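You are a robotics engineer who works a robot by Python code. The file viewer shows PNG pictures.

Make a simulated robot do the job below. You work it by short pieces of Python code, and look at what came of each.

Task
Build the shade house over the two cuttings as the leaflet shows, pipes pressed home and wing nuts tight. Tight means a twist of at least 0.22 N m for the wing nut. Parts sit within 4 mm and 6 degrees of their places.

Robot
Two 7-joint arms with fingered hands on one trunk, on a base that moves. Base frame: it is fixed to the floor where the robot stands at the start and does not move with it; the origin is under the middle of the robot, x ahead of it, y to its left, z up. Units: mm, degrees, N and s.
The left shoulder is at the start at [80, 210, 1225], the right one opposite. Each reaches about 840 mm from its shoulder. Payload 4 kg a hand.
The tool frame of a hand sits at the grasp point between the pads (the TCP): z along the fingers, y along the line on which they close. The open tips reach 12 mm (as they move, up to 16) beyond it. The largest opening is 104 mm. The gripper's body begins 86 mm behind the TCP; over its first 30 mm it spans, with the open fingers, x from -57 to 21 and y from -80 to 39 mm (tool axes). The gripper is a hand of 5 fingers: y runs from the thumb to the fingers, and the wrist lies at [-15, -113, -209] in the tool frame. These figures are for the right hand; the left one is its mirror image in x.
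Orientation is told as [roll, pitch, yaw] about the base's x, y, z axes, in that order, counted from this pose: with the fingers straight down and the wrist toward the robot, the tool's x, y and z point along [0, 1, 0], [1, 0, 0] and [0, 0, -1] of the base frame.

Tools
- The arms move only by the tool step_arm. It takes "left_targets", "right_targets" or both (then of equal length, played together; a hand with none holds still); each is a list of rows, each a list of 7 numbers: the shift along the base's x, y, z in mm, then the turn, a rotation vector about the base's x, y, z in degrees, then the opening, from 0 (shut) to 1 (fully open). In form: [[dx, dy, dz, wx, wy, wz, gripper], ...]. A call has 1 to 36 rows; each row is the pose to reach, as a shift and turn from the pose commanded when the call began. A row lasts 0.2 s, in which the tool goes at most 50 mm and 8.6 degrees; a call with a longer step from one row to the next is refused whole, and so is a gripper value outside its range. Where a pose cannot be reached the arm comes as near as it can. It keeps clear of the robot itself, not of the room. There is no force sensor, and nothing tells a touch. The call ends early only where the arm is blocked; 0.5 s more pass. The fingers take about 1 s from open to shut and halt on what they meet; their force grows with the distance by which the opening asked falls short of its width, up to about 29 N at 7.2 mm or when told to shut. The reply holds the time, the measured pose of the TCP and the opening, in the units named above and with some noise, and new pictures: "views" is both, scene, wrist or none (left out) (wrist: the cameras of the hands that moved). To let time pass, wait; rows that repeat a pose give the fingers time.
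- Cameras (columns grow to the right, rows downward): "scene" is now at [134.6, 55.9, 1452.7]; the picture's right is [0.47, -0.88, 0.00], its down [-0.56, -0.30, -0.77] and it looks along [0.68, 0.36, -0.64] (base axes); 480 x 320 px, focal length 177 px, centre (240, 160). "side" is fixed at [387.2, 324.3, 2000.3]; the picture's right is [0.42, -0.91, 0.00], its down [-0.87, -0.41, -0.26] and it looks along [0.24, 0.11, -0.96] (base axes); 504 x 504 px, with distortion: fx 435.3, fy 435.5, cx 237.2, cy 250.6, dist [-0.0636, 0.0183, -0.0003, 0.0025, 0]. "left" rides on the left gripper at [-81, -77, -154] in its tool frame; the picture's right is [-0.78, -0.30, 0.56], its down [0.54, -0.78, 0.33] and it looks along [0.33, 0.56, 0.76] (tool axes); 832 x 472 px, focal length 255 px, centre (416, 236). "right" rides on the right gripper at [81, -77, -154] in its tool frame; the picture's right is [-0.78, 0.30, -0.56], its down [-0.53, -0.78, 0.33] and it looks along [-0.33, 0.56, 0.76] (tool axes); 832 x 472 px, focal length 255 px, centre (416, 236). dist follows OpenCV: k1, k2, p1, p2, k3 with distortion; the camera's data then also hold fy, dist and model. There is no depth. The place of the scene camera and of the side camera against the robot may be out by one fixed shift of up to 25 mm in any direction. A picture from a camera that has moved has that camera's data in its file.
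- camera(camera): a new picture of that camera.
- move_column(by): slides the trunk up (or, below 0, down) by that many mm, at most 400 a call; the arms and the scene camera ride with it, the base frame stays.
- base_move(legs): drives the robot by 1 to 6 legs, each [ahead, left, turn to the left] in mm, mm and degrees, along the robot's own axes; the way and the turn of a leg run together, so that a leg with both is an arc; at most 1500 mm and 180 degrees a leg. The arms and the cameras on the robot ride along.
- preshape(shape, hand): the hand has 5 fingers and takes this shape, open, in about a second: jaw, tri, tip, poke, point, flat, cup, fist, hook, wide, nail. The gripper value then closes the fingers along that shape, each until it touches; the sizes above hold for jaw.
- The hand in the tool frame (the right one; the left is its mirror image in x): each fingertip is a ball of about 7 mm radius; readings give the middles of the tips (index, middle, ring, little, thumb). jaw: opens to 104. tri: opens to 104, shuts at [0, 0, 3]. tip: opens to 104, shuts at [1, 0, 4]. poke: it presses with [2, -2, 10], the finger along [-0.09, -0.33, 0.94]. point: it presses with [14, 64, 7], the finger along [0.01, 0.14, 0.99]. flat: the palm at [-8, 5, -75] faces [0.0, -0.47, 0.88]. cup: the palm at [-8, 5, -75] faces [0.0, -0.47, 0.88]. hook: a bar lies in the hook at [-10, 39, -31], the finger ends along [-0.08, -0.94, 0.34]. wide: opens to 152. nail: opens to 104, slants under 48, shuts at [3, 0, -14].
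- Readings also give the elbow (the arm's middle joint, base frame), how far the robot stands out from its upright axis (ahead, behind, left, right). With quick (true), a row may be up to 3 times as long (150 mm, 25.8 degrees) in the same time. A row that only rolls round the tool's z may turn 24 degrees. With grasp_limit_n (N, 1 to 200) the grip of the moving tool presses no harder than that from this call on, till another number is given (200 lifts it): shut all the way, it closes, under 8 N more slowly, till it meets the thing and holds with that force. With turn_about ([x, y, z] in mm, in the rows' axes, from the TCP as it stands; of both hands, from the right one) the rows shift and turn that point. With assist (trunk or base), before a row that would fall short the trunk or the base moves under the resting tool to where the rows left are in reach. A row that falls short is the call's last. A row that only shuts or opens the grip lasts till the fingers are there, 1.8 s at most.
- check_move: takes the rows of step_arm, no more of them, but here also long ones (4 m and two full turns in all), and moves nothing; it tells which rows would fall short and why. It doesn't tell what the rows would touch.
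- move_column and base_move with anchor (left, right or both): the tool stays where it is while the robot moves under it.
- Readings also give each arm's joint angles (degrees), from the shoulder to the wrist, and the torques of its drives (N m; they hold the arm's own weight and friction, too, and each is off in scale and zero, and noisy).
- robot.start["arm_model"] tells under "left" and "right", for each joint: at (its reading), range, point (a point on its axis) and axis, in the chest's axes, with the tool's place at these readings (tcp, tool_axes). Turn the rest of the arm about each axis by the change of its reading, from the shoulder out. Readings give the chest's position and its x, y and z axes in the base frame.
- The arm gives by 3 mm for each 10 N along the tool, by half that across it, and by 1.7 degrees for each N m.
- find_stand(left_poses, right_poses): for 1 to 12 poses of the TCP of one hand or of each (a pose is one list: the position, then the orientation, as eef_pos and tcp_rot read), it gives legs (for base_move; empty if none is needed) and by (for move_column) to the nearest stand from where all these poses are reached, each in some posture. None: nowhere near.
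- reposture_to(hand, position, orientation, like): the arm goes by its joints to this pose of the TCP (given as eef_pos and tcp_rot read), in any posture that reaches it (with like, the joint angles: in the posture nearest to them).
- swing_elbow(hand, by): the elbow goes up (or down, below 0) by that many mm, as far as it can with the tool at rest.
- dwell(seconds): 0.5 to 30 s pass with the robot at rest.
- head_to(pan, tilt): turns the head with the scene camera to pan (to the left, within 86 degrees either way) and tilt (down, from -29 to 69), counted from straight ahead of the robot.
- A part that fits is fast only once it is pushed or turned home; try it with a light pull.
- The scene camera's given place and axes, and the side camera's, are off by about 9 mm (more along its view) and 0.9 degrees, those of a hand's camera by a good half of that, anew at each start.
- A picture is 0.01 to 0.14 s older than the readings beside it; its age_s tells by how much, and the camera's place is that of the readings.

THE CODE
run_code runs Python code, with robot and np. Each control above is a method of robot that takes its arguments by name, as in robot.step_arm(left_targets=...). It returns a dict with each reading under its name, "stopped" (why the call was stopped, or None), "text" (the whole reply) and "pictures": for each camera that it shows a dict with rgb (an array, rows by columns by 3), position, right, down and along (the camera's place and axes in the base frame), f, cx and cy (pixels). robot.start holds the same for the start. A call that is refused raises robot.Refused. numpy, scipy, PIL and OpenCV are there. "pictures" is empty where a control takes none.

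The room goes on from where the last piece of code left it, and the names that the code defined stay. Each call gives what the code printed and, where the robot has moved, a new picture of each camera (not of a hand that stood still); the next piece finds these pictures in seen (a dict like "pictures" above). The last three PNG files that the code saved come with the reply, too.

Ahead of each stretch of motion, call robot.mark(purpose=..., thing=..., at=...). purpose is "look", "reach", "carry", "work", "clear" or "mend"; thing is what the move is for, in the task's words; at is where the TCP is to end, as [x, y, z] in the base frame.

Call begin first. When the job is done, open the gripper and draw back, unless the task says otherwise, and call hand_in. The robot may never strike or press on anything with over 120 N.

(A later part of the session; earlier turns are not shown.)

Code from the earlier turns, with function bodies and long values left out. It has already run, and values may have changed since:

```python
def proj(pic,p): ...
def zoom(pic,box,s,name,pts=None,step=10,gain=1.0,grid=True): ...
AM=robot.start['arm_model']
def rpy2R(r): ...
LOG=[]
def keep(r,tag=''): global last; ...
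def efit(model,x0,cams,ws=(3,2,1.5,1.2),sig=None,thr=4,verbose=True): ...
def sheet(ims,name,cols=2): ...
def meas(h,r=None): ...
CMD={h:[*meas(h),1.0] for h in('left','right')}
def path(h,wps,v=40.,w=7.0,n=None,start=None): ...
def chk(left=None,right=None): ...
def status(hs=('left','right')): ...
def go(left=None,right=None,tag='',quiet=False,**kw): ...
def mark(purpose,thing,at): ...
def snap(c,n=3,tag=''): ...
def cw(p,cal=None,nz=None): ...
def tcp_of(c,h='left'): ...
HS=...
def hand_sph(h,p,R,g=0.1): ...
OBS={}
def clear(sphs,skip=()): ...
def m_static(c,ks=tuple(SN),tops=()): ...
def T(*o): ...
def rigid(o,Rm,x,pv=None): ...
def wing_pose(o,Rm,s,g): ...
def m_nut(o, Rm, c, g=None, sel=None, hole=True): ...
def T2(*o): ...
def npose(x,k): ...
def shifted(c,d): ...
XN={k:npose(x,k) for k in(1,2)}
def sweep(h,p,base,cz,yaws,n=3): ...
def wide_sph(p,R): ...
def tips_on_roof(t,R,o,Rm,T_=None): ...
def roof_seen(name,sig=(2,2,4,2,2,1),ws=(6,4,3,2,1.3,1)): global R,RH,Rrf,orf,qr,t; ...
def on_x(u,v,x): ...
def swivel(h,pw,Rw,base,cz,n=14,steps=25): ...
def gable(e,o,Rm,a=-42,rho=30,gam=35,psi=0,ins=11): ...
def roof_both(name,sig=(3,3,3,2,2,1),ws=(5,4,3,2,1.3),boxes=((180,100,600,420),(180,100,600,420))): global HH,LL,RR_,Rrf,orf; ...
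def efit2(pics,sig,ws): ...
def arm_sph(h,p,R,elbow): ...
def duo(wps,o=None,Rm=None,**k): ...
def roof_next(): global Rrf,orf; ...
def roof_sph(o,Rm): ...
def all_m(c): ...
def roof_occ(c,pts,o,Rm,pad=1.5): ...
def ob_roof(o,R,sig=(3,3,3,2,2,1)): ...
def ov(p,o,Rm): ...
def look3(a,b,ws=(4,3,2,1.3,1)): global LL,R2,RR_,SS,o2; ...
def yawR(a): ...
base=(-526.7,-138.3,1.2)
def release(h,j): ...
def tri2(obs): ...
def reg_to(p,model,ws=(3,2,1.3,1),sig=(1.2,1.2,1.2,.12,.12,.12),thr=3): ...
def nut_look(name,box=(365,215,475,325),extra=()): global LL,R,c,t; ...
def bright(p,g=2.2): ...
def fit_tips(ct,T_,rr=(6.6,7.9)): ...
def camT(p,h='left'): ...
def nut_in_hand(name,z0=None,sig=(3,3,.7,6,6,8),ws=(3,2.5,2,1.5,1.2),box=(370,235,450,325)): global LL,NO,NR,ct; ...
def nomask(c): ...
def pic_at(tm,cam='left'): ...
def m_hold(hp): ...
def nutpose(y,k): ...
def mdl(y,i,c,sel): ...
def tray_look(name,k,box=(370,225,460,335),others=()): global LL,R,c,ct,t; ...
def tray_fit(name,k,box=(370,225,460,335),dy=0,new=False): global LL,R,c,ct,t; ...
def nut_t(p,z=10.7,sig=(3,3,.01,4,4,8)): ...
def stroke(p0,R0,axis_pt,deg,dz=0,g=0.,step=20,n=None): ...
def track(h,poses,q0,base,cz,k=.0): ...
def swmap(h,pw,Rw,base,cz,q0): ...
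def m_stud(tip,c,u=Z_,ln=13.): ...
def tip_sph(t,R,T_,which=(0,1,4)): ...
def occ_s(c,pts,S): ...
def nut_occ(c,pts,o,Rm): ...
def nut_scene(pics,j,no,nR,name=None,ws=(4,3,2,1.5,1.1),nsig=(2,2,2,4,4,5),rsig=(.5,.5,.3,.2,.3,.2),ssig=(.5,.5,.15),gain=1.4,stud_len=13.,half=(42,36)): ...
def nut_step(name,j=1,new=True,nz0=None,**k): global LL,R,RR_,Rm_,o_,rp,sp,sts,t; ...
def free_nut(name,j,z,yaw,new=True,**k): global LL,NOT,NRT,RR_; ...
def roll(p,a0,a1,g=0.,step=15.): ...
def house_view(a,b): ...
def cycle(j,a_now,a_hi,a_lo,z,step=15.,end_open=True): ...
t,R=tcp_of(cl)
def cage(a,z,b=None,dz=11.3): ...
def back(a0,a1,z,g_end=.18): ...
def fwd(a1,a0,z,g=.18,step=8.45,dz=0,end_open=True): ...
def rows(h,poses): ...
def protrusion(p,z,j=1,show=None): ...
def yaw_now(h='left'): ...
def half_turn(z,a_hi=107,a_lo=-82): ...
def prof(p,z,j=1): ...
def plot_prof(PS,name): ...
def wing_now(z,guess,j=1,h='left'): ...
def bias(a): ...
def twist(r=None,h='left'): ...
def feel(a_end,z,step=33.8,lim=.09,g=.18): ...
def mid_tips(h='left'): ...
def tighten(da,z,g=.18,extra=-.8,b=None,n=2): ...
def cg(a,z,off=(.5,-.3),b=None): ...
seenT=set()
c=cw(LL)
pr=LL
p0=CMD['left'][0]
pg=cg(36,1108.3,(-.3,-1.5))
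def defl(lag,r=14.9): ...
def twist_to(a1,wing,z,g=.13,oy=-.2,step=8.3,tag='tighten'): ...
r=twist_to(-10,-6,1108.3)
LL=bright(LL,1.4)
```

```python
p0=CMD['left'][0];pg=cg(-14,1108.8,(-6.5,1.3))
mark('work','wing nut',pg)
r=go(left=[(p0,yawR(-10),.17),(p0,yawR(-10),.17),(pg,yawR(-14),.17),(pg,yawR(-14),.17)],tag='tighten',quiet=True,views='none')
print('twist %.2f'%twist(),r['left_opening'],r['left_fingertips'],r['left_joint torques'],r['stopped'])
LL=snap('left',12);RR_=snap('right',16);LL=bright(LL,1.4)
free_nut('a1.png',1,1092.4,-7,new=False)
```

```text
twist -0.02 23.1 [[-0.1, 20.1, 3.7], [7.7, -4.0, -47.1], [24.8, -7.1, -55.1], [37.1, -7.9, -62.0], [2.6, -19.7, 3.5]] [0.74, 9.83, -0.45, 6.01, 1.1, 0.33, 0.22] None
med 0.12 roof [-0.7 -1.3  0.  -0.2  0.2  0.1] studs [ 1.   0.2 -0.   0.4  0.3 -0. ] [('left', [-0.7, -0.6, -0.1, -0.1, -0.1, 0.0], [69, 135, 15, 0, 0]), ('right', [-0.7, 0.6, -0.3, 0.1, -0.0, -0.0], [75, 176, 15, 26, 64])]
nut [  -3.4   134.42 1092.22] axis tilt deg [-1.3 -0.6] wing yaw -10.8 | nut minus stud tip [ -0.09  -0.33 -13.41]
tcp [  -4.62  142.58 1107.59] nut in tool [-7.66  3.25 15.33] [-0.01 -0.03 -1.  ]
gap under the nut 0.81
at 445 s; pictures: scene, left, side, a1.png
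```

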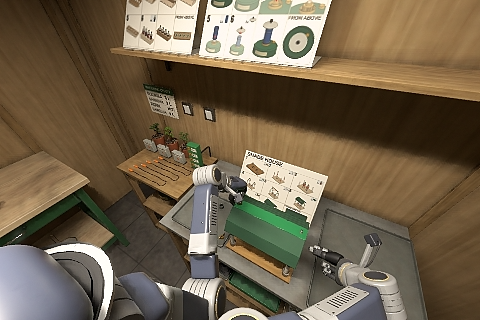

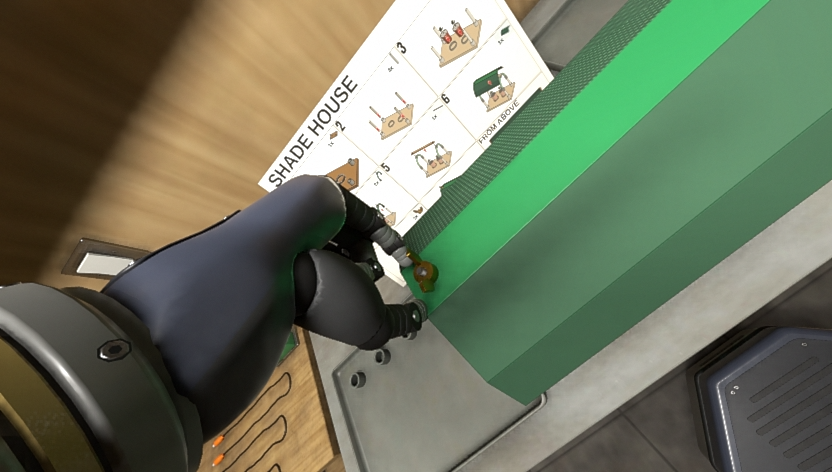

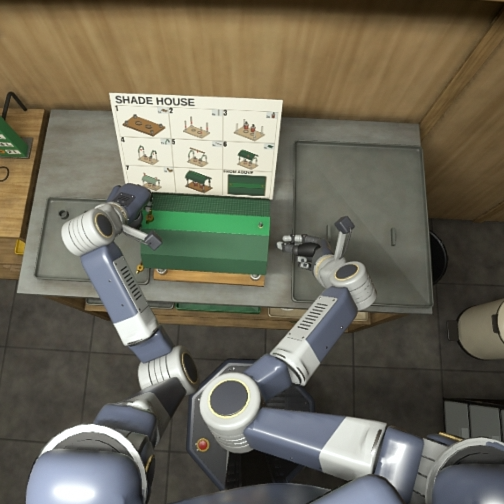

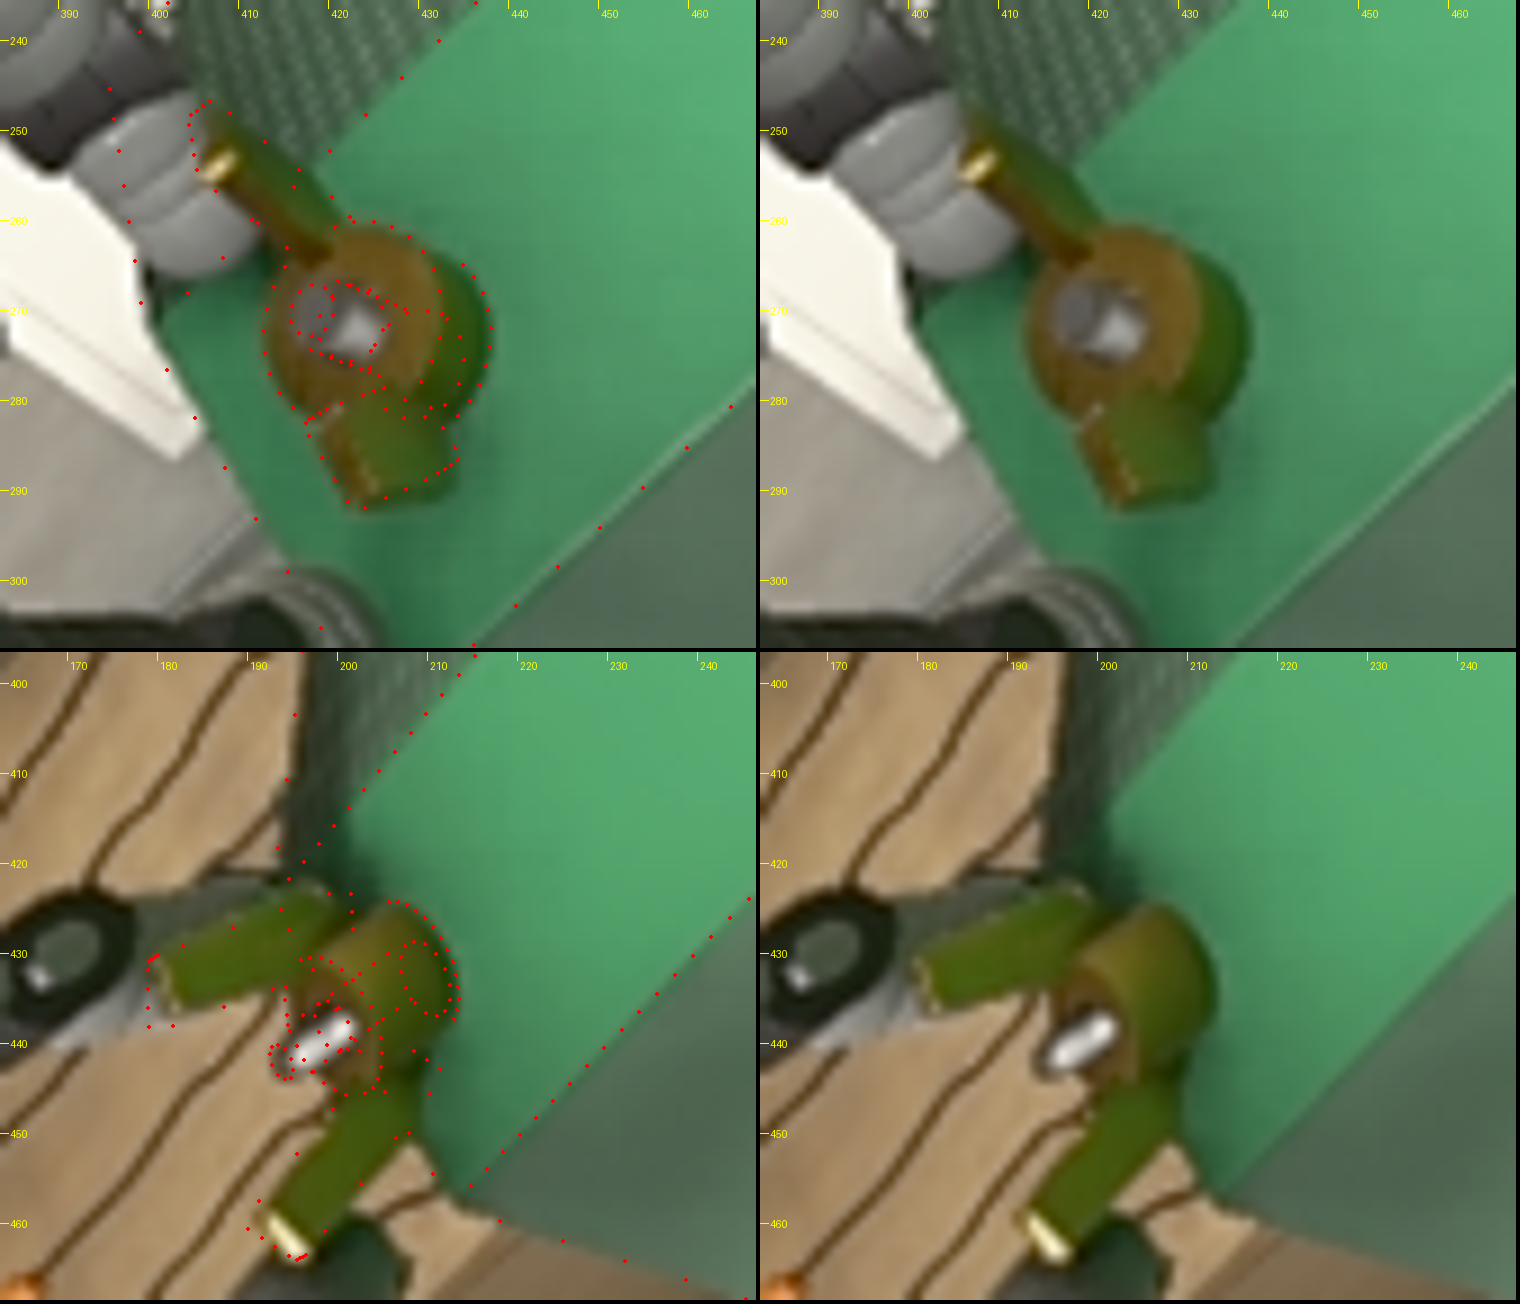

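```python
seenT=set()
for p in LOG:
    rd=p['rd']
    if 'time' in rd and rd['time'] not in seenT and 268<rd['time']<335:
        seenT.add(rd['time']);pl,Rl=meas('left',rd);pr,Rr=meas('right',rd)
        print(p['tag'],rd['time'],rd['left_shape'],rd['left_opening'],pl.round(),round(np.degrees(np.arctan2(Rl[1,1],Rl[0,1]))),np.round(rd['left_joint angles']).astype(int).tolist(),'R',pr.round(),rd['right_tcp_rot'],rd['chest position'][2])
print(base,OBS.keys(),HS)
for a in range(110,-170,-20):
    s=swivel('left',[-6.4,-115.6,1107],yawR(a),base,1457,n=10,steps=20)
    s=[x for x in s if x[1][5]<0]
    print(a,s[0] if s else None)
```

```text
at gable L 269.5 tri 30.3 [ 162. -393.  918.] 44 [13, 53, -50, 39, 63, -49, 87] R [ 141. -681.  958.] [39.4, 38.4, -37.6] 1297.8
in gable L 272.8 tri 7.8 [ 162. -414.  923.] 44 [10, 54, -49, 38, 63, -49, 88] R [ 141. -681.  958.] [39.4, 38.4, -37.6] 1297.8
pinch L 273.9 tri 2.2 [ 162. -413.  922.] 44 [10, 54, -49, 38, 63, -49, 88] R [ 141. -681.  958.] [39.2, 38.6, -37.6] 1297.7
lift roof 275.6 tri 1.7 [ 155. -414.  985.] 48 [15, 57, -54, 53, 53, -58, 104] R [ 139. -683.  994.] [44.1, 42.6, -33.5] 1299.5
roof up 280.0 tri 1.7 [ -46. -158. 1156.] 52 [63, 55, -43, 101, 69, -103, 97] R [ -51. -428. 1154.] [45.4, 44.7, -30.2] 1298.8
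base back 282.9 tri 1.7 [ -42.  145. 1155.] 53 [63, 55, -43, 102, 68, -103, 98] R [ -46. -123. 1156.] [45.4, 44.7, -30.2] 1298.1
roof4 284.3 tri 2.0 [ -40.  145. 1100.] 52 [66, 46, -47, 102, 62, -98, 90] R [ -41. -124. 1101.] [46.5, 43.8, -29.1] 1298.1
roofdown 285.8 tri 1.4 [ -38.  148. 1084.] 51 [67, 43, -48, 102, 60, -96, 88] R [ -43. -123. 1082.] [47.3, 43.7, -29.2] 1298.1
roofrel 287.5 tri 9.9 [ -40.  193. 1086.] 52 [70, 46, -46, 96, 63, -96, 82] R [ -45. -169. 1086.] [47.1, 43.6, -29.2] 1295.8
pre n1 290.7 tri 28.8 [-88. 365. 906.] 14 [92, 40, -71, 84, 42, -61, -8] R [ -45. -169. 1086.] [47.1, 43.6, -29.2] 1299.7
pre n1b 293.9 tip 24.2 [-90. 368. 885.] 58 [80, 30, -64, 86, 1, -72, 45] R [ -45. -169. 1086.] [47.1, 43.6, -29.2] 1298.5
at n1 295.1 tip 24.5 [-88. 366. 868.] 58 [79, 28, -65, 84, 0, -69, 46] R [ -45. -169. 1086.] [47.1, 43.6, -29.2] 1298.5
close n1 296.4 tip 19.7 [-90. 367. 868.] 58 [81, 28, -66, 84, 0, -69, 46] R [ -45. -169. 1086.] [47.1, 43.6, -29.2] 1298.8
lift n1 297.9 tip 0.1 [-91. 368. 903.] 58 [80, 31, -64, 89, 3, -75, 45] R [ -45. -169. 1086.] [47.1, 43.6, -29.2] 1298.8
pre n1c 300.9 tri 47.5 [-94. 366. 884.] 90 [64, 33, -57, 79, -9, -90, 79] R [ -45. -169. 1086.] [47.1, 43.6, -29.2] 1298.6
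at n1 302.1 tri 44.7 [-91. 363. 870.] 90 [63, 32, -57, 76, -8, -89, 79] R [ -45. -169. 1086.] [47.1, 43.6, -29.2] 1298.6
close n1 304.3 tri 17.8 [-92. 363. 869.] 90 [63, 32, -57, 76, -8, -88, 79] R [ -45. -169. 1086.] [47.1, 43.6, -29.2] 1298.6
lift n1 305.7 tri 16.0 [-79. 359. 881.] 90 [60, 35, -55, 76, -7, -91, 80] R [ -45. -169. 1086.] [47.1, 43.6, -29.2] 1298.6
 307.7 tri 16.7 [-79. 359. 881.] 90 [60, 34, -55, 76, -7, -91, 80] R [ -45. -169. 1086.] [47.1, 43.6, -29.2] 1298.6
 309.7 tri 17.6 [-79. 359. 881.] 90 [60, 34, -55, 76, -7, -91, 80] R [ -45. -169. 1086.] [47.1, 43.6, -29.2] 1298.6
 312.6 tri 17.6 [ -79.  360. 1040.] 90 [61, 35, -57, 76, -6, -91, 80] R [ -44. -169. 1084.] [47.1, 43.6, -29.2] 1455.4
nut over stud 315.8 tri 17.6 [   1.  132. 1125.] 122 [-22, 54, 36, 52, -67, -113, 105] R [ -45. -169. 1086.] [47.1, 43.6, -29.2] 1457.9
nut 2mm 316.9 tri 17.6 [  -1.  131. 1118.] 122 [-25, 51, 38, 56, -68, -110, 106] R [ -45. -169. 1086.] [47.1, 43.6, -29.2] 1458.8
nut 1mm 317.6 tri 17.6 [  -1.  132. 1117.] 122 [-25, 51, 38, 56, -68, -110, 106] R [ -45. -169. 1086.] [47.2, 43.7, -29.2] 1458.8
nut on 318.5 tri 14.9 [   1.  131. 1111.] 122 [-25, 51, 38, 55, -67, -109, 107] R [ -45. -169. 1086.] [47.2, 43.7, -29.2] 1458.8
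turn1 321.3 tri 17.1 [  -6.  132. 1110.] 22 [-19, 19, 31, 100, -12, -77, 7] R [ -45. -169. 1086.] [47.0, 43.7, -29.2] 1457.6
turn1b 324.0 tri 17.1 [  -6.  135. 1108.] -63 [10, 40, 22, 68, 26, -108, -82] R [ -45. -169. 1086.] [47.0, 43.7, -29.2] 1457.6
let go 327.5 tri 47.1 [  -3.  133. 1132.] -10 [-6, 26, 28, 96, 8, -88, -31] R [ -45. -169. 1086.] [47.0, 43.7, -29.2] 1458.3
regrip 331.4 tip 25.9 [  -4.  134. 1106.] 78 [-26, 34, 29, 80, -52, -96, 65] R [ -45. -169. 1086.] [47.0, 43.7, -29.2] 1458.4
(-526.7, -138.3, 1.2) dict_keys(['pipeFL', 'pipeBL', 'pipeFR', 'pipeBR', 'pot1', 'pot-1', 'bench', 'leaflet', 'roof', 'ridge', 'archL', 'archR', 'rim']) [[   0.   15.    2.   11.]
 [   0.  -15.    2.   11.]
 [   0.   30.  -25.   14.]
 [  -5.   42.  -52.   20.]
 [ -38.   35.  -62.   21.]
 [ -30.   -7.  -62.   14.]
 [   0.  -28.  -28.   14.]
 [   0.  -40.  -60.   22.]
 [ -17.   -3.  -92.   40.]
 [ -15.  -45. -125.   38.]
 [ -15.  -80. -165.   40.]
 [ -15. -113. -209.   58.]
 [  81.  -77. -154.   28.]
 [  40.  -80. -165.   16.]]
110 (20, array([ -45,   82,  121,   26, -143,  -95,  134]), array([-250., -148., 1427.]), array([  18., -227., 1316.]))
90 (32, array([ -57,   80,  106,   42, -131,  -83,  111]), array([-303., -185., 1411.]), array([ -21., -229., 1316.]))
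70 (40, array([ -67,   72,   91,   57, -113,  -74,   86]), array([-356., -197., 1364.]), array([ -59., -217., 1316.]))
50 (37, array([-70,  54,  66,  69, -80, -77,  62]), array([-386., -157., 1274.]), array([ -91., -193., 1316.]))
30 (38, array([-69,  42,  55,  80, -59, -76,  41]), array([-396., -113., 1227.]), array([-112., -159., 1316.]))
10 (41, array([-64,  34,  48,  87, -39, -74,  21]), array([-395.,  -75., 1201.]), array([-121., -121., 1316.]))
-10 (49, array([ 23,  66, -96,  90,  32, -66,  67]), array([-211.,  203., 1339.]), array([-116.,  -81., 1316.]))
-30 (56, array([ 29,  61, -91,  89,  41, -57,  35]), array([-236.,  221., 1314.]), array([ -97.,  -46., 1316.]))
-50 (61, array([ 31,  60, -86,  84,  59, -53,   1]), array([-244.,  224., 1306.]), array([ -68.,  -19., 1316.]))
-70 (60, array([ 28,  63, -85,  75,  81, -55, -32]), array([-232.,  220., 1320.]), array([ -31.,   -4., 1316.]))
-90 (55, array([ 23,  69, -88,  64, 102, -60, -60]), array([-207.,  205., 1350.]), array([   9.,   -2., 1316.]))
-110 (45, array([ 15,  75, -94,  50, 119, -70, -86]), array([-181.,  172., 1381.]), array([  47.,  -14., 1316.]))
-130 (32, array([   4,   79, -104,   35,  132,  -83, -109]), array([-162.,  120., 1406.]), array([  78.,  -38., 1316.]))
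-150 (14, array([  -8,   75,  -83,   16,  108, -101, -128]), array([-164.,   59., 1377.]), array([  99.,  -72., 1316.]))
at 445 s; pictures: none, as the robot has not moved
```

```python
SR=np.array([-6.4,-115.6,1107])
print('out family')
for a,x in zip(range(-50,111,20),track('left',[(SR,yawR(a),0) for a in range(-50,111,20)],[31,60,-86,84,59,-53,1],base,1457,k=6)): print(a,x)
print('in family')
for a,x in zip(range(70,-151,-20),track('left',[(SR,yawR(a),0) for a in range(70,-151,-20)],[-67,72,91,57,-113,-74,86],base,1457,k=6)): print(a,x)
o2,R2=XN[2];yw=np.degrees(np.arctan2(R2[1,0],R2[0,0]));print(o2,yw)
Rp=yawR(-16.5);pp=np.r_[o2[:2],868.2]-Rp@[.5,4.5,0];print(pp)
for s in swivel('left',pp,Rp,base,1457)[:6]: print(s)
q0=last['left_joint angles']
PL=path('left',[(CMD['left'][0]+[0,2,24],None,.35),([-55,205,1135],yawR(-10),.5),([-95,235,1040],yawR(-8),.5),(pp+[-12,14,70],yawR(-13),.5),(pp+[-3,0,28],Rp,.5)])
for x,P in zip(track('left',PL,q0,base,1457,k=2),PL): print(P[0].round(),x)
clear([hand_sph('left',*P) for P in PL[2:]]);clear([hand_sph('left',pp+[0,0,28],Rp,1)]);clear([hand_sph('left',pp,Rp,.43)])
PR=path('right',[(CMD['right'][0]+[0,-70,-60],None,None)],n=len(PL))
print(track('right',PR,last['right_joint angles'],base,1457,k=2)[-1])
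c=dict(cw(RR_));c['position']=c['position']+[0,-70,-60];print(proj(c,np.array([SR,SR-[0,0,14]])))
r=chk(left=PL,right=PR)
```

```text
out family
-50 (True, 61, [31, 60, -86, 84, 59, -53, 1], [-244, 224, 1306])
-30 (True, 55, [29, 57, -86, 89, 38, -60, 31], [-247, 214, 1293])
-10 (True, 43, [23, 54, -84, 90, 24, -72, 55], [-243, 189, 1279])
10 (True, 29, [15, 52, -79, 87, 16, -86, 74], [-233, 155, 1271])
30 (True, 20, [7, 62, -87, 80, 26, -95, 100], [-194, 130, 1318])
50 (True, 15, [-1, 71, -94, 69, 42, -100, 121], [-169, 94, 1362])
70 (True, 14, [-8, 78, -102, 57, 61, -101, 137], [-159, 54, 1400])
90 (True, 14, [-16, 82, -113, 42, 82, -101, 148], [-160, 14, 1427])
110 (True, 12, [-23, 83, -126, 26, 104, -103, 155], [-169, -24, 1433])
in family
70 (True, 40, [-67, 72, 91, 57, -113, -74, 86], [-355, -198, 1366])
50 (True, 33, [-74, 72, 95, 69, -107, -59, 63], [-387, -207, 1365])
30 (True, 30, [-77, 75, 101, 80, -96, -44, 33], [-400, -215, 1382])
10 (True, 32, [-75, 80, 109, 87, -74, -34, -11], [-388, -219, 1414])
-10 (True, 35, [-72, 78, 108, 90, -49, -44, -49], [-372, -213, 1401])
-30 (True, 41, [-66, 74, 103, 89, -38, -60, -71], [-348, -199, 1379])
-50 (True, 40, [-59, 71, 99, 84, -35, -75, -88], [-317, -180, 1365])
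-70 (True, 28, [-51, 70, 94, 75, -35, -87, -101], [-286, -158, 1357])
-90 (True, 25, [-43, 78, 103, 64, -52, -90, -119], [-246, -138, 1401])
-110 (True, 24, [-35, 84, 114, 50, -72, -91, -131], [-214, -109, 1433])
-130 (True, 21, [-28, 85, 124, 35, -91, -94, -139], [-192, -77, 1442])
-150 (True, 14, [-22, 81, 133, 16, -107, -101, -144], [-179, -48, 1427])
[-68.74 198.98 857.41] -16.579937473789133
[-73.2  199.78 868.2 ]
(57, array([-16,  21,  73,  59,  19, -57, -85]), array([-359.,   28., 1175.]), array([-178.,  246., 1077.]))
(57, array([ 47,  11, -21,  59,  40, -48, -64]), array([-431.,  107., 1160.]), array([-178.,  246., 1077.]))
(57, array([ 49,  12, -23,  59,  40, -48, -64]), array([-432.,  109., 1160.]), array([-178.,  246., 1077.]))
(57, array([ 31,  11,   0,  59,  36, -50, -68]), array([-422.,   91., 1159.]), array([-178.,  246., 1077.]))
(57, array([ 47,  11, -21,  59,  40, -48, -64]), array([-431.,  107., 1160.]), array([-178.,  246., 1077.]))
(57, array([ 44,  11, -17,  59,  39, -49, -65]), array([-429.,  104., 1160.]), array([-178.,  246., 1077.]))
[  -8.  143. 1127.] (True, 26, [-8, 27, 33, 94, 9, -89, -39], [-333, 46, 1183])
[ -21.  164. 1133.] (True, 24, [-1, 26, 29, 97, 12, -91, -39], [-338, 62, 1180])
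[ -50.  200. 1135.] (True, 21, [8, 23, 25, 100, 16, -94, -40], [-352, 78, 1175])
[ -69.  216. 1124.] (True, 22, [14, 20, 21, 101, 19, -93, -41], [-371, 87, 1169])
[ -86.  229. 1088.] (True, 28, [16, 14, 23, 99, 21, -87, -45], [-396, 81, 1163])
[ -95.  235. 1046.] (True, 35, [16, 10, 24, 95, 24, -80, -49], [-417, 74, 1159])
[ -94.  232. 1010.] (True, 41, [16, 8, 24, 90, 25, -74, -51], [-426, 71, 1158])
[-90. 224. 973.] (True, 47, [15, 8, 23, 84, 27, -68, -55], [-431, 70, 1158])
[-85. 214. 937.] (True, 53, [14, 8, 23, 77, 29, -62, -60], [-430, 70, 1158])
[-80. 205. 910.] (True, 57, [14, 9, 22, 70, 30, -58, -64], [-424, 72, 1158])
[-76. 200. 896.] (True, 58, [14, 10, 22, 67, 31, -57, -67], [-420, 73, 1159])
{'bench': (26, 8, 0), 'archL': (30, 8, 8), 'roof': (31, 7, 8), 'pipeFL': (35, 8, 8), 'ridge': (48, 0, 0)}
{'bench': (26, 0, 0), 'archL': (30, 0, 8), 'roof': (33, 0, 9), 'pipeFL': (35, 0, 8)}
{'bench': (-2, 0, 0), 'archL': (33, 0, 8), 'pipeFL': (35, 0, 8), 'roof': (37, 0, 9)}
(True, 29, [-62, 52, 118, 94, -8, -69, 21], [-351, -125, 1280])
[[193.33 397.21]
 [217.99 382.82]]
every row is in reach
left fingertips at the last pose, as now bent (base frame): [[526.0, 677.0, 895.0], [501.0, 683.0, 946.0], [497.0, 699.0, 955.0], [495.0, 711.0, 961.0], [486.0, 676.0, 896.0]]
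right fingertips at the last pose, as now bent (base frame): [[714.0, 283.0, 1019.0], [700.0, 277.0, 1009.0], [679.0, 227.0, 1043.0], [670.0, 217.0, 1042.0], [691.0, 288.0, 1032.0]]
at 445 s; pictures: scene, side
```

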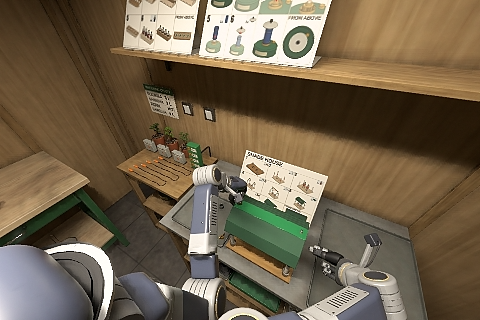

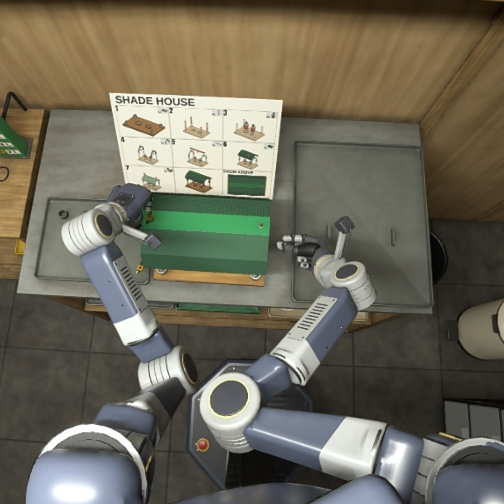

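```python
mark('reach','second wing nut',pp)
r=go(left=PL,right=PR,tag='pre n2')
if not r['stopped']:
    keep(robot.preshape(shape='tri',hand='left'));CMD['left'][2]=1.
    status(['left'])
    LL=bright(snap('left',12),1.7);c=cw(LL);print(proj(c,np.array([XN[2][0]])))
    u,v=proj(c,np.array([XN[2][0]+[0,0,8]]))[0];bx=(u-45,v-45,u+45,v+45)
    sheet([zoom(c,bx,8,None,pts=proj(c,m_nut(*XN[2],c)[0]),gain=1.6),zoom(c,bx,8,None,gain=1.6)],'a2.png')
```

```text
left at [-73.11 199.13 896.6 ] off [ 3.09 -0.65  0.4 ] rot off [0.02 0.41 0.3 ] open 49.8 q [0, 12, 40, 67, 27, -58, -69]
right at [ -43.85 -239.47 1025.4 ] off [ 0.78 -1.62  2.9 ] rot off [-0.29  0.63 -0.14] open 10.8 q [-62, 52, 117, 94, -9, -69, 22]
left at [-72.84 199.24 896.8 ] off [ 3.35 -0.54  0.6 ] rot off [0.02 0.41 0.3 ] open 91.7 q [0, 12, 40, 67, 27, -58, -69]
[[434.46 284.87]]
at 450 s; pictures: scene, right, left, side, a2.png
```

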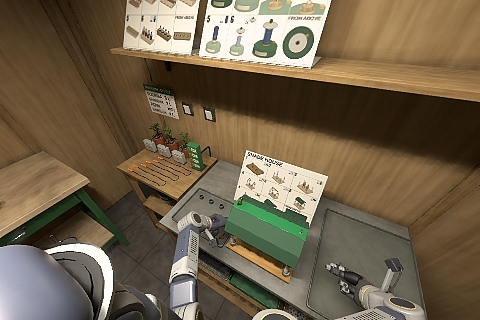

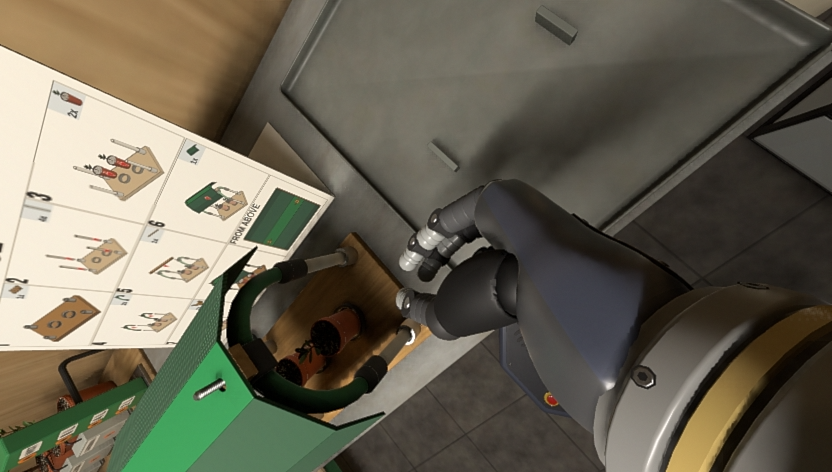

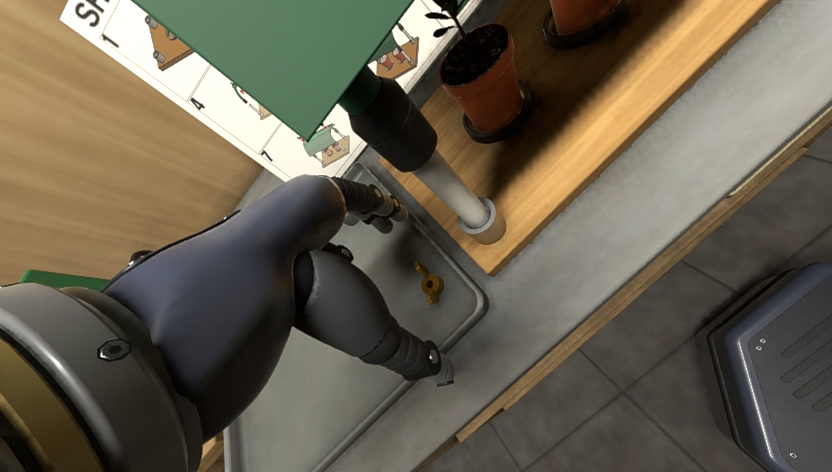

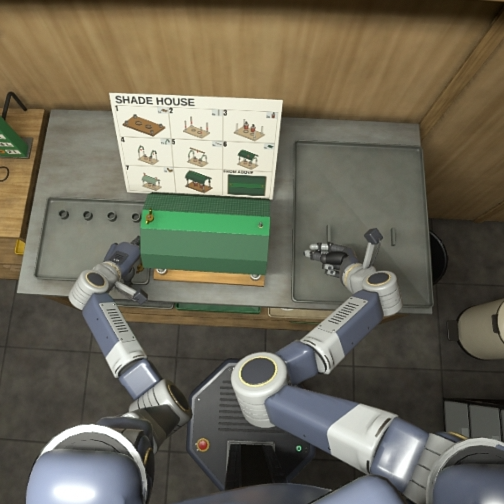

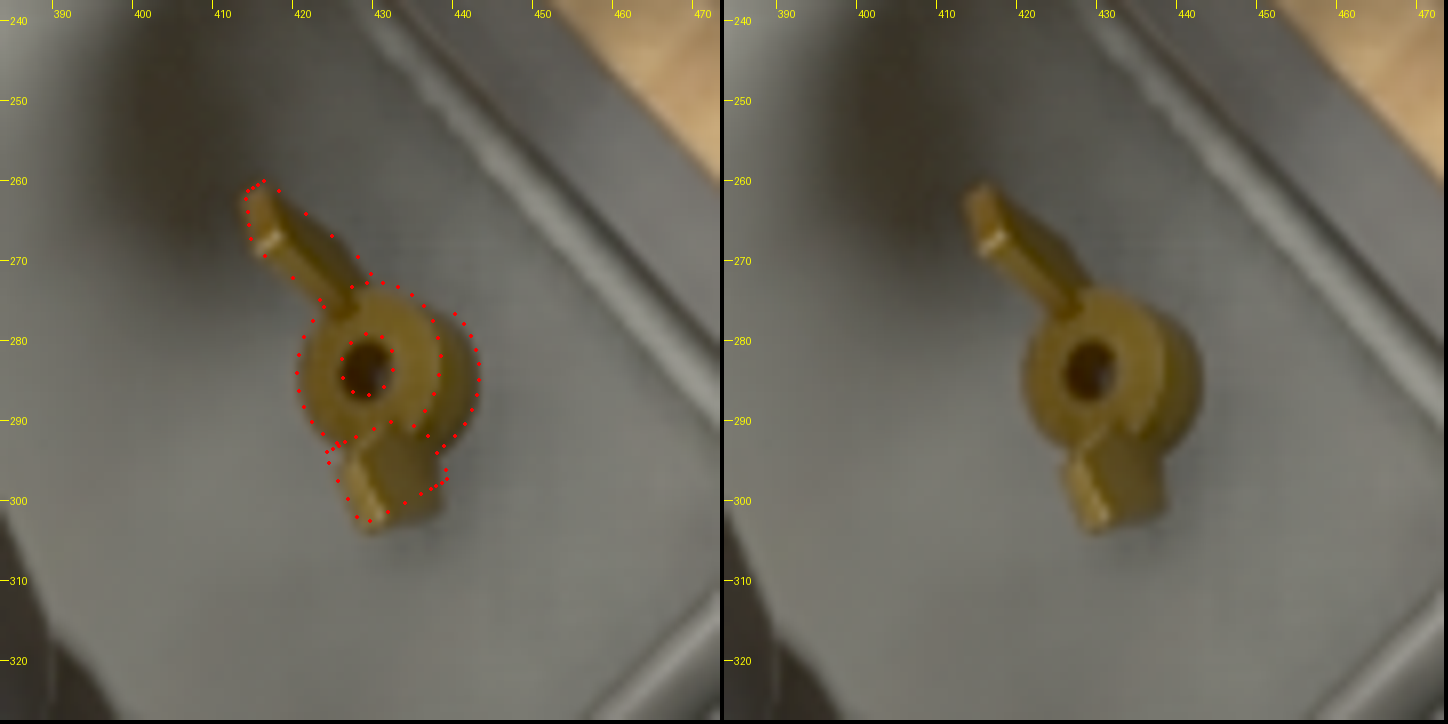

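```python
def tray_nut(name,new=True):
    global LL,c,t,R
    if new: LL=bright(snap('left',12),1.7)
    c=nomask(cw(LL));sel={};o0,R0=XN[2]
    x=efit(lambda x,c:m_nut(*rigid(o0,R0,x),c,sel=sel),np.zeros(6),[c],ws=(4,3,2,1.3),sig=np.array([4,4,.05,.05,.05,6]),thr=2,verbose=False)
    o,Rn=rigid(o0,R0,x);t,R=tcp_of(c)
    print('x',x,'tcp',t,'nut',o,'nut in tool',R.T@(o-t),'wing dir in tool',R.T@Rn[:,0])
    u,v=proj(c,np.array([o+[0,0,8]]))[0];bx=(u-45,v-45,u+45,v+45)
    sheet([zoom(c,bx,8,None,pts=proj(c,m_nut(o,Rn,c)[0]),gain=1.6),zoom(c,bx,8,None,gain=1.6)],name);return o,Rn
o2n,R2n=tray_nut('a1.png',new=False)
c=cw(LL);P_=m_static(c)[0];zoom(c,(340,0,700,330),4,'a3.png',pts=proj(c,P_),gain=1.3,step=20)
```

```text
x [-0.47  0.36  0.    0.    0.01 -0.42] tcp [-72.01 198.65 896.92] nut [-69.21 199.34 857.41] nut in tool [ 1.51  2.69 39.49] wing dir in tool [-0.02  1.   -0.  ]
at 450 s; pictures: a1.png, a3.png
```

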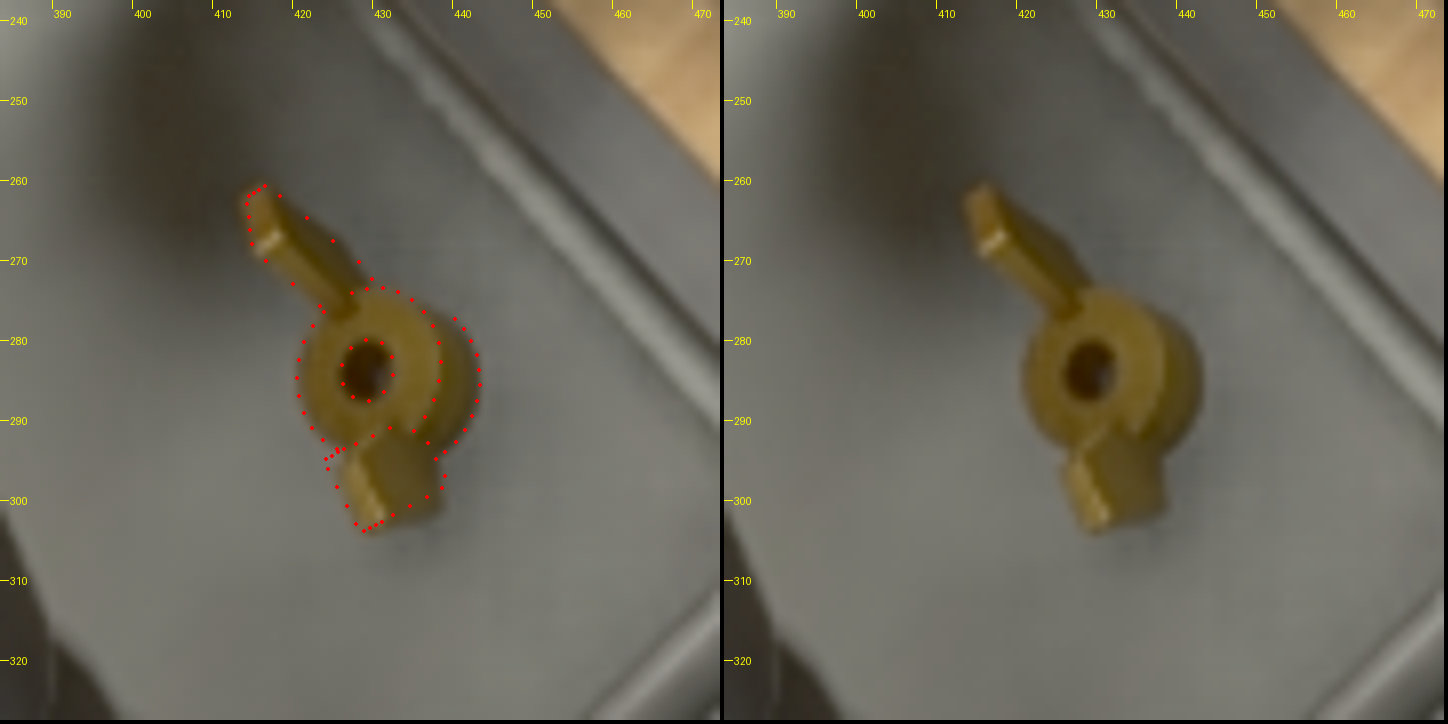

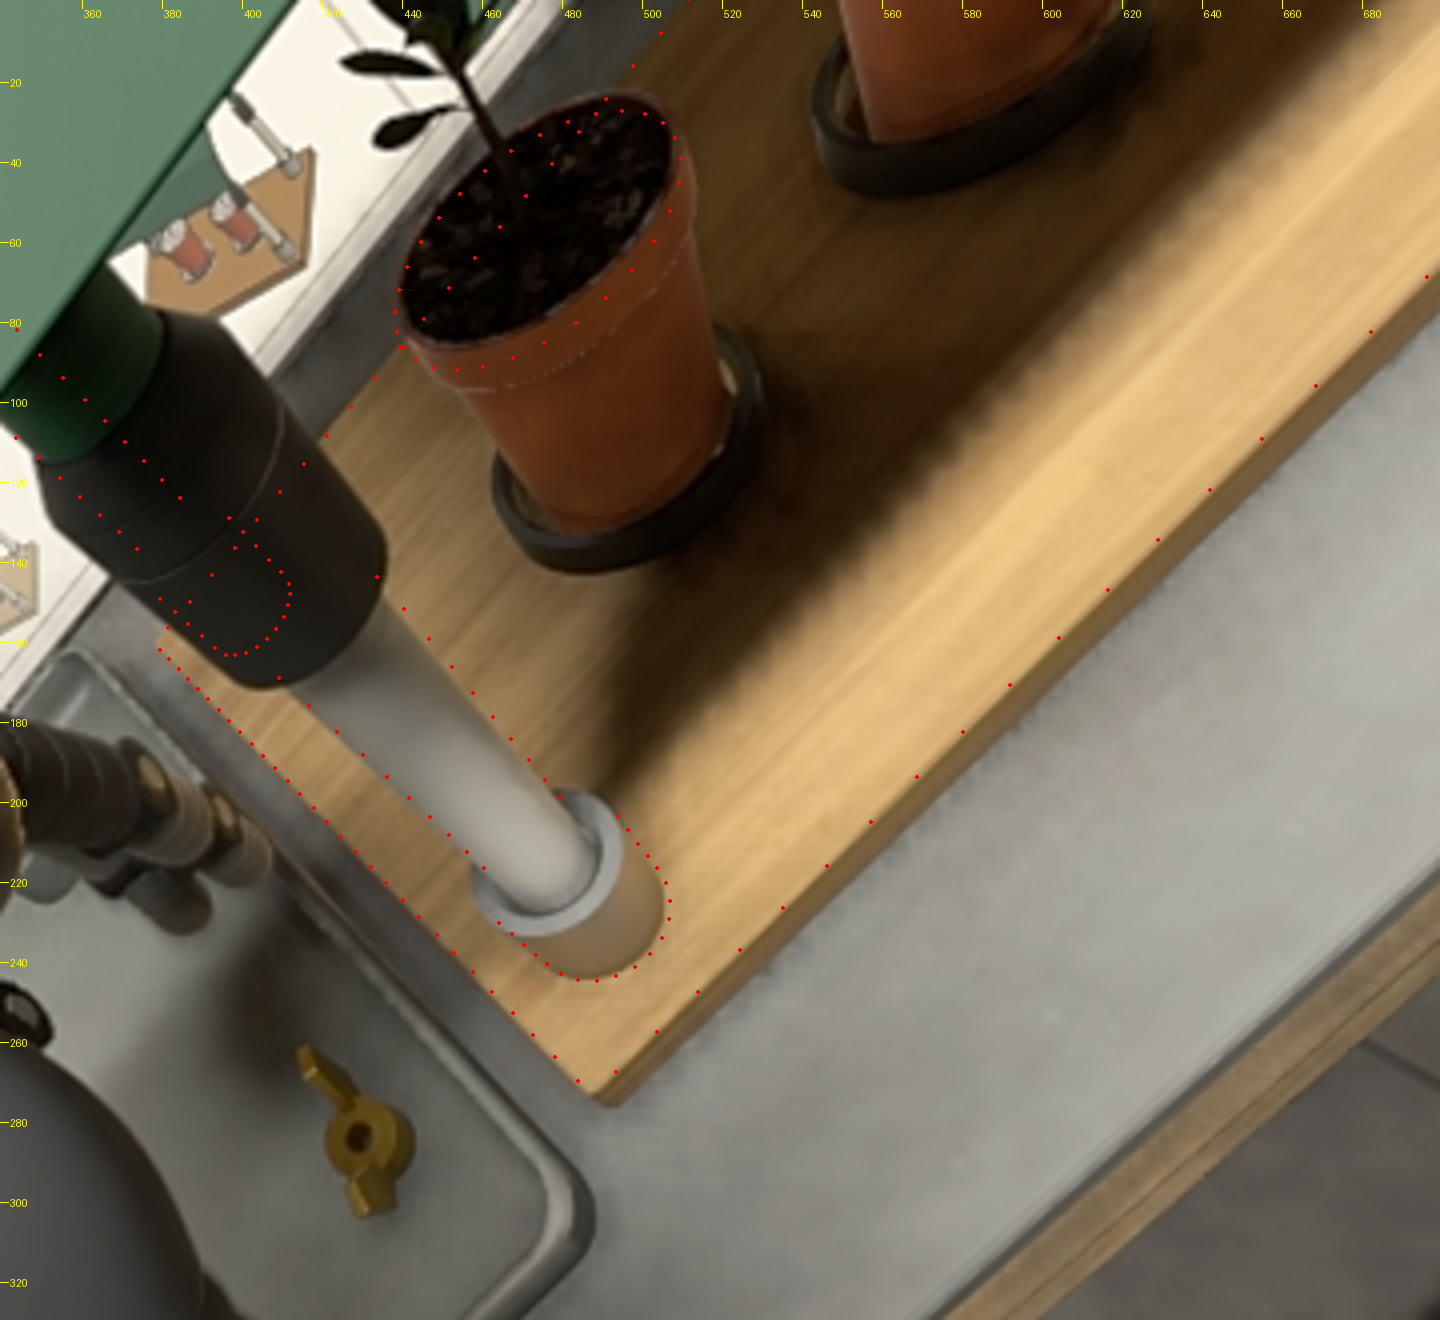

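```python
Rp=yawR(-17.3);tg=np.r_[o2n[:2],868.4]-Rp@[.5,4.0,0];bs=t-CMD['left'][0];pc=tg-bs;print(tg,bs,pc)
p0=CMD['left'][0]
P_=[(p0+(pc-p0)*f,Rp,.42) for f in(.08,.22,.45,.72,.92,1)]
mark('reach','second wing nut',tg);r=go(left=P_,tag='at n2',views='none',grasp_limit_n=5)
print(r['left_fingertips'],r['left_joint torques'])
o2n,R2n=tray_nut('a2.png')
```

```text
[-73.18 200.05 868.4 ] [ 4.19 -1.13  0.72] [-77.37 201.18 867.68]
left at [-73.81 201.37 870.8 ] off [3.56 0.18 3.12] rot off [-0.07  0.44  0.2 ] open 43.8 q [2, 13, 40, 60, 29, -55, -75]
[[-9.4, 29.2, 4.2], [9.3, 29.4, 4.3], [25.3, -7.8, -55.7], [35.9, -8.2, -62.2], [0.7, -29.4, 3.1]] [0.73, 7.24, -0.48, 6.99, 0.73, -0.01, 0.21]
x [-0.3   1.71 -0.    0.    0.    0.28] tcp [-73.01 201.1  871.46] nut [-69.05 200.69 857.41] nut in tool [ 0.81  3.97 14.04] wing dir in tool [ 0.01  1.   -0.  ]
at 451 s; pictures: scene, left, side, a2.png
```

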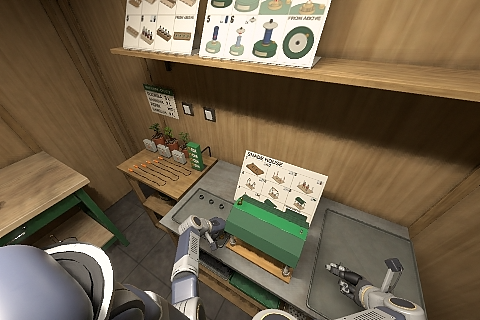

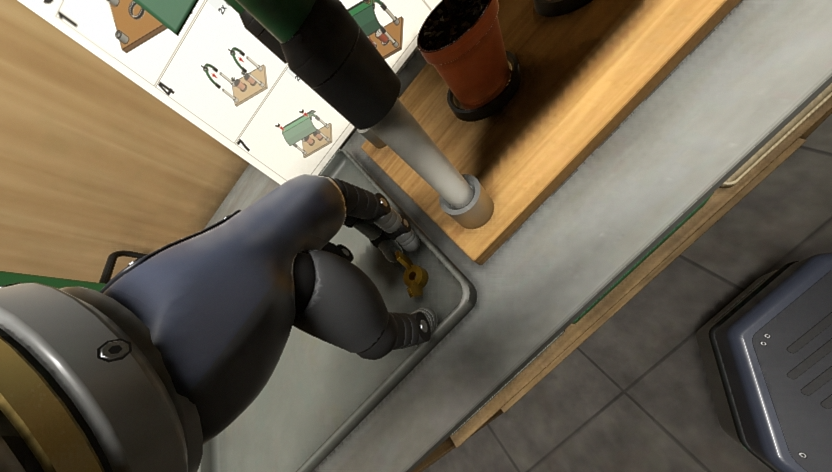

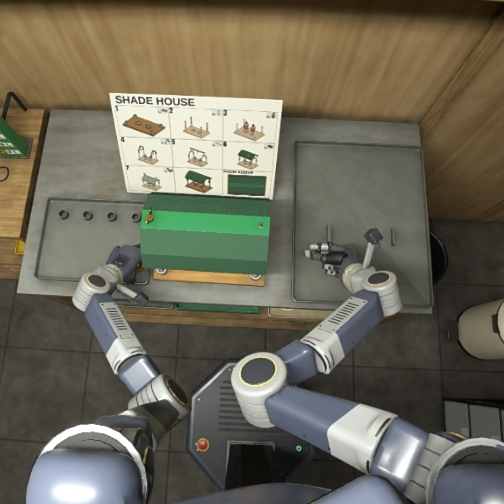

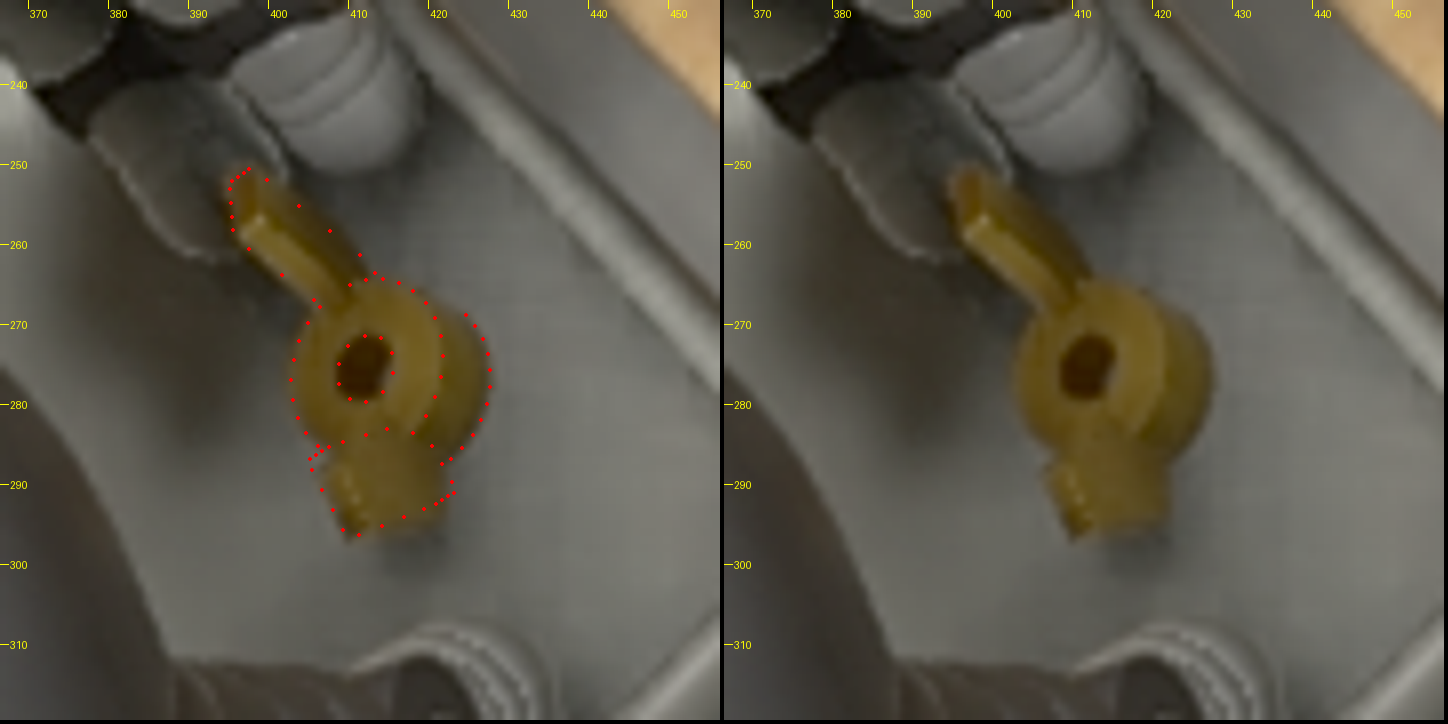

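```python
p0=CMD['left'][0];p1=p0+[0,0,-2.]
mark('reach','second wing nut',p1+bs);r=go(left=[(p1,Rp,.42),(p1,Rp,0.)],tag='close n2',views='none',grasp_limit_n=5)
print(r['left_fingertips'],r['left_joint torques'])
o2n,R2n=tray_nut('a1.png')
```

```text
left at [-73.21 202.31 868.7 ] off [4.17 1.13 3.02] rot off [-0.07  0.44  0.2 ] open 30.2 q [2, 14, 40, 59, 29, -55, -75]
[[-8.9, 21.9, 4.4], [9.0, 19.7, 3.8], [25.3, -7.8, -55.7], [35.9, -8.2, -62.2], [-0.2, -23.0, 3.0]] [0.89, 7.35, -0.5, 7.15, 1.0, 0.05, 0.18]
x [-0.56  1.9   0.    0.    0.   -1.08] tcp [-72.4  201.9  868.83] nut [-69.3  200.88 857.41] nut in tool [-0.04  3.32 11.41] wing dir in tool [-0.01  1.   -0.  ]
at 452 s; pictures: scene, left, side, a1.png
```

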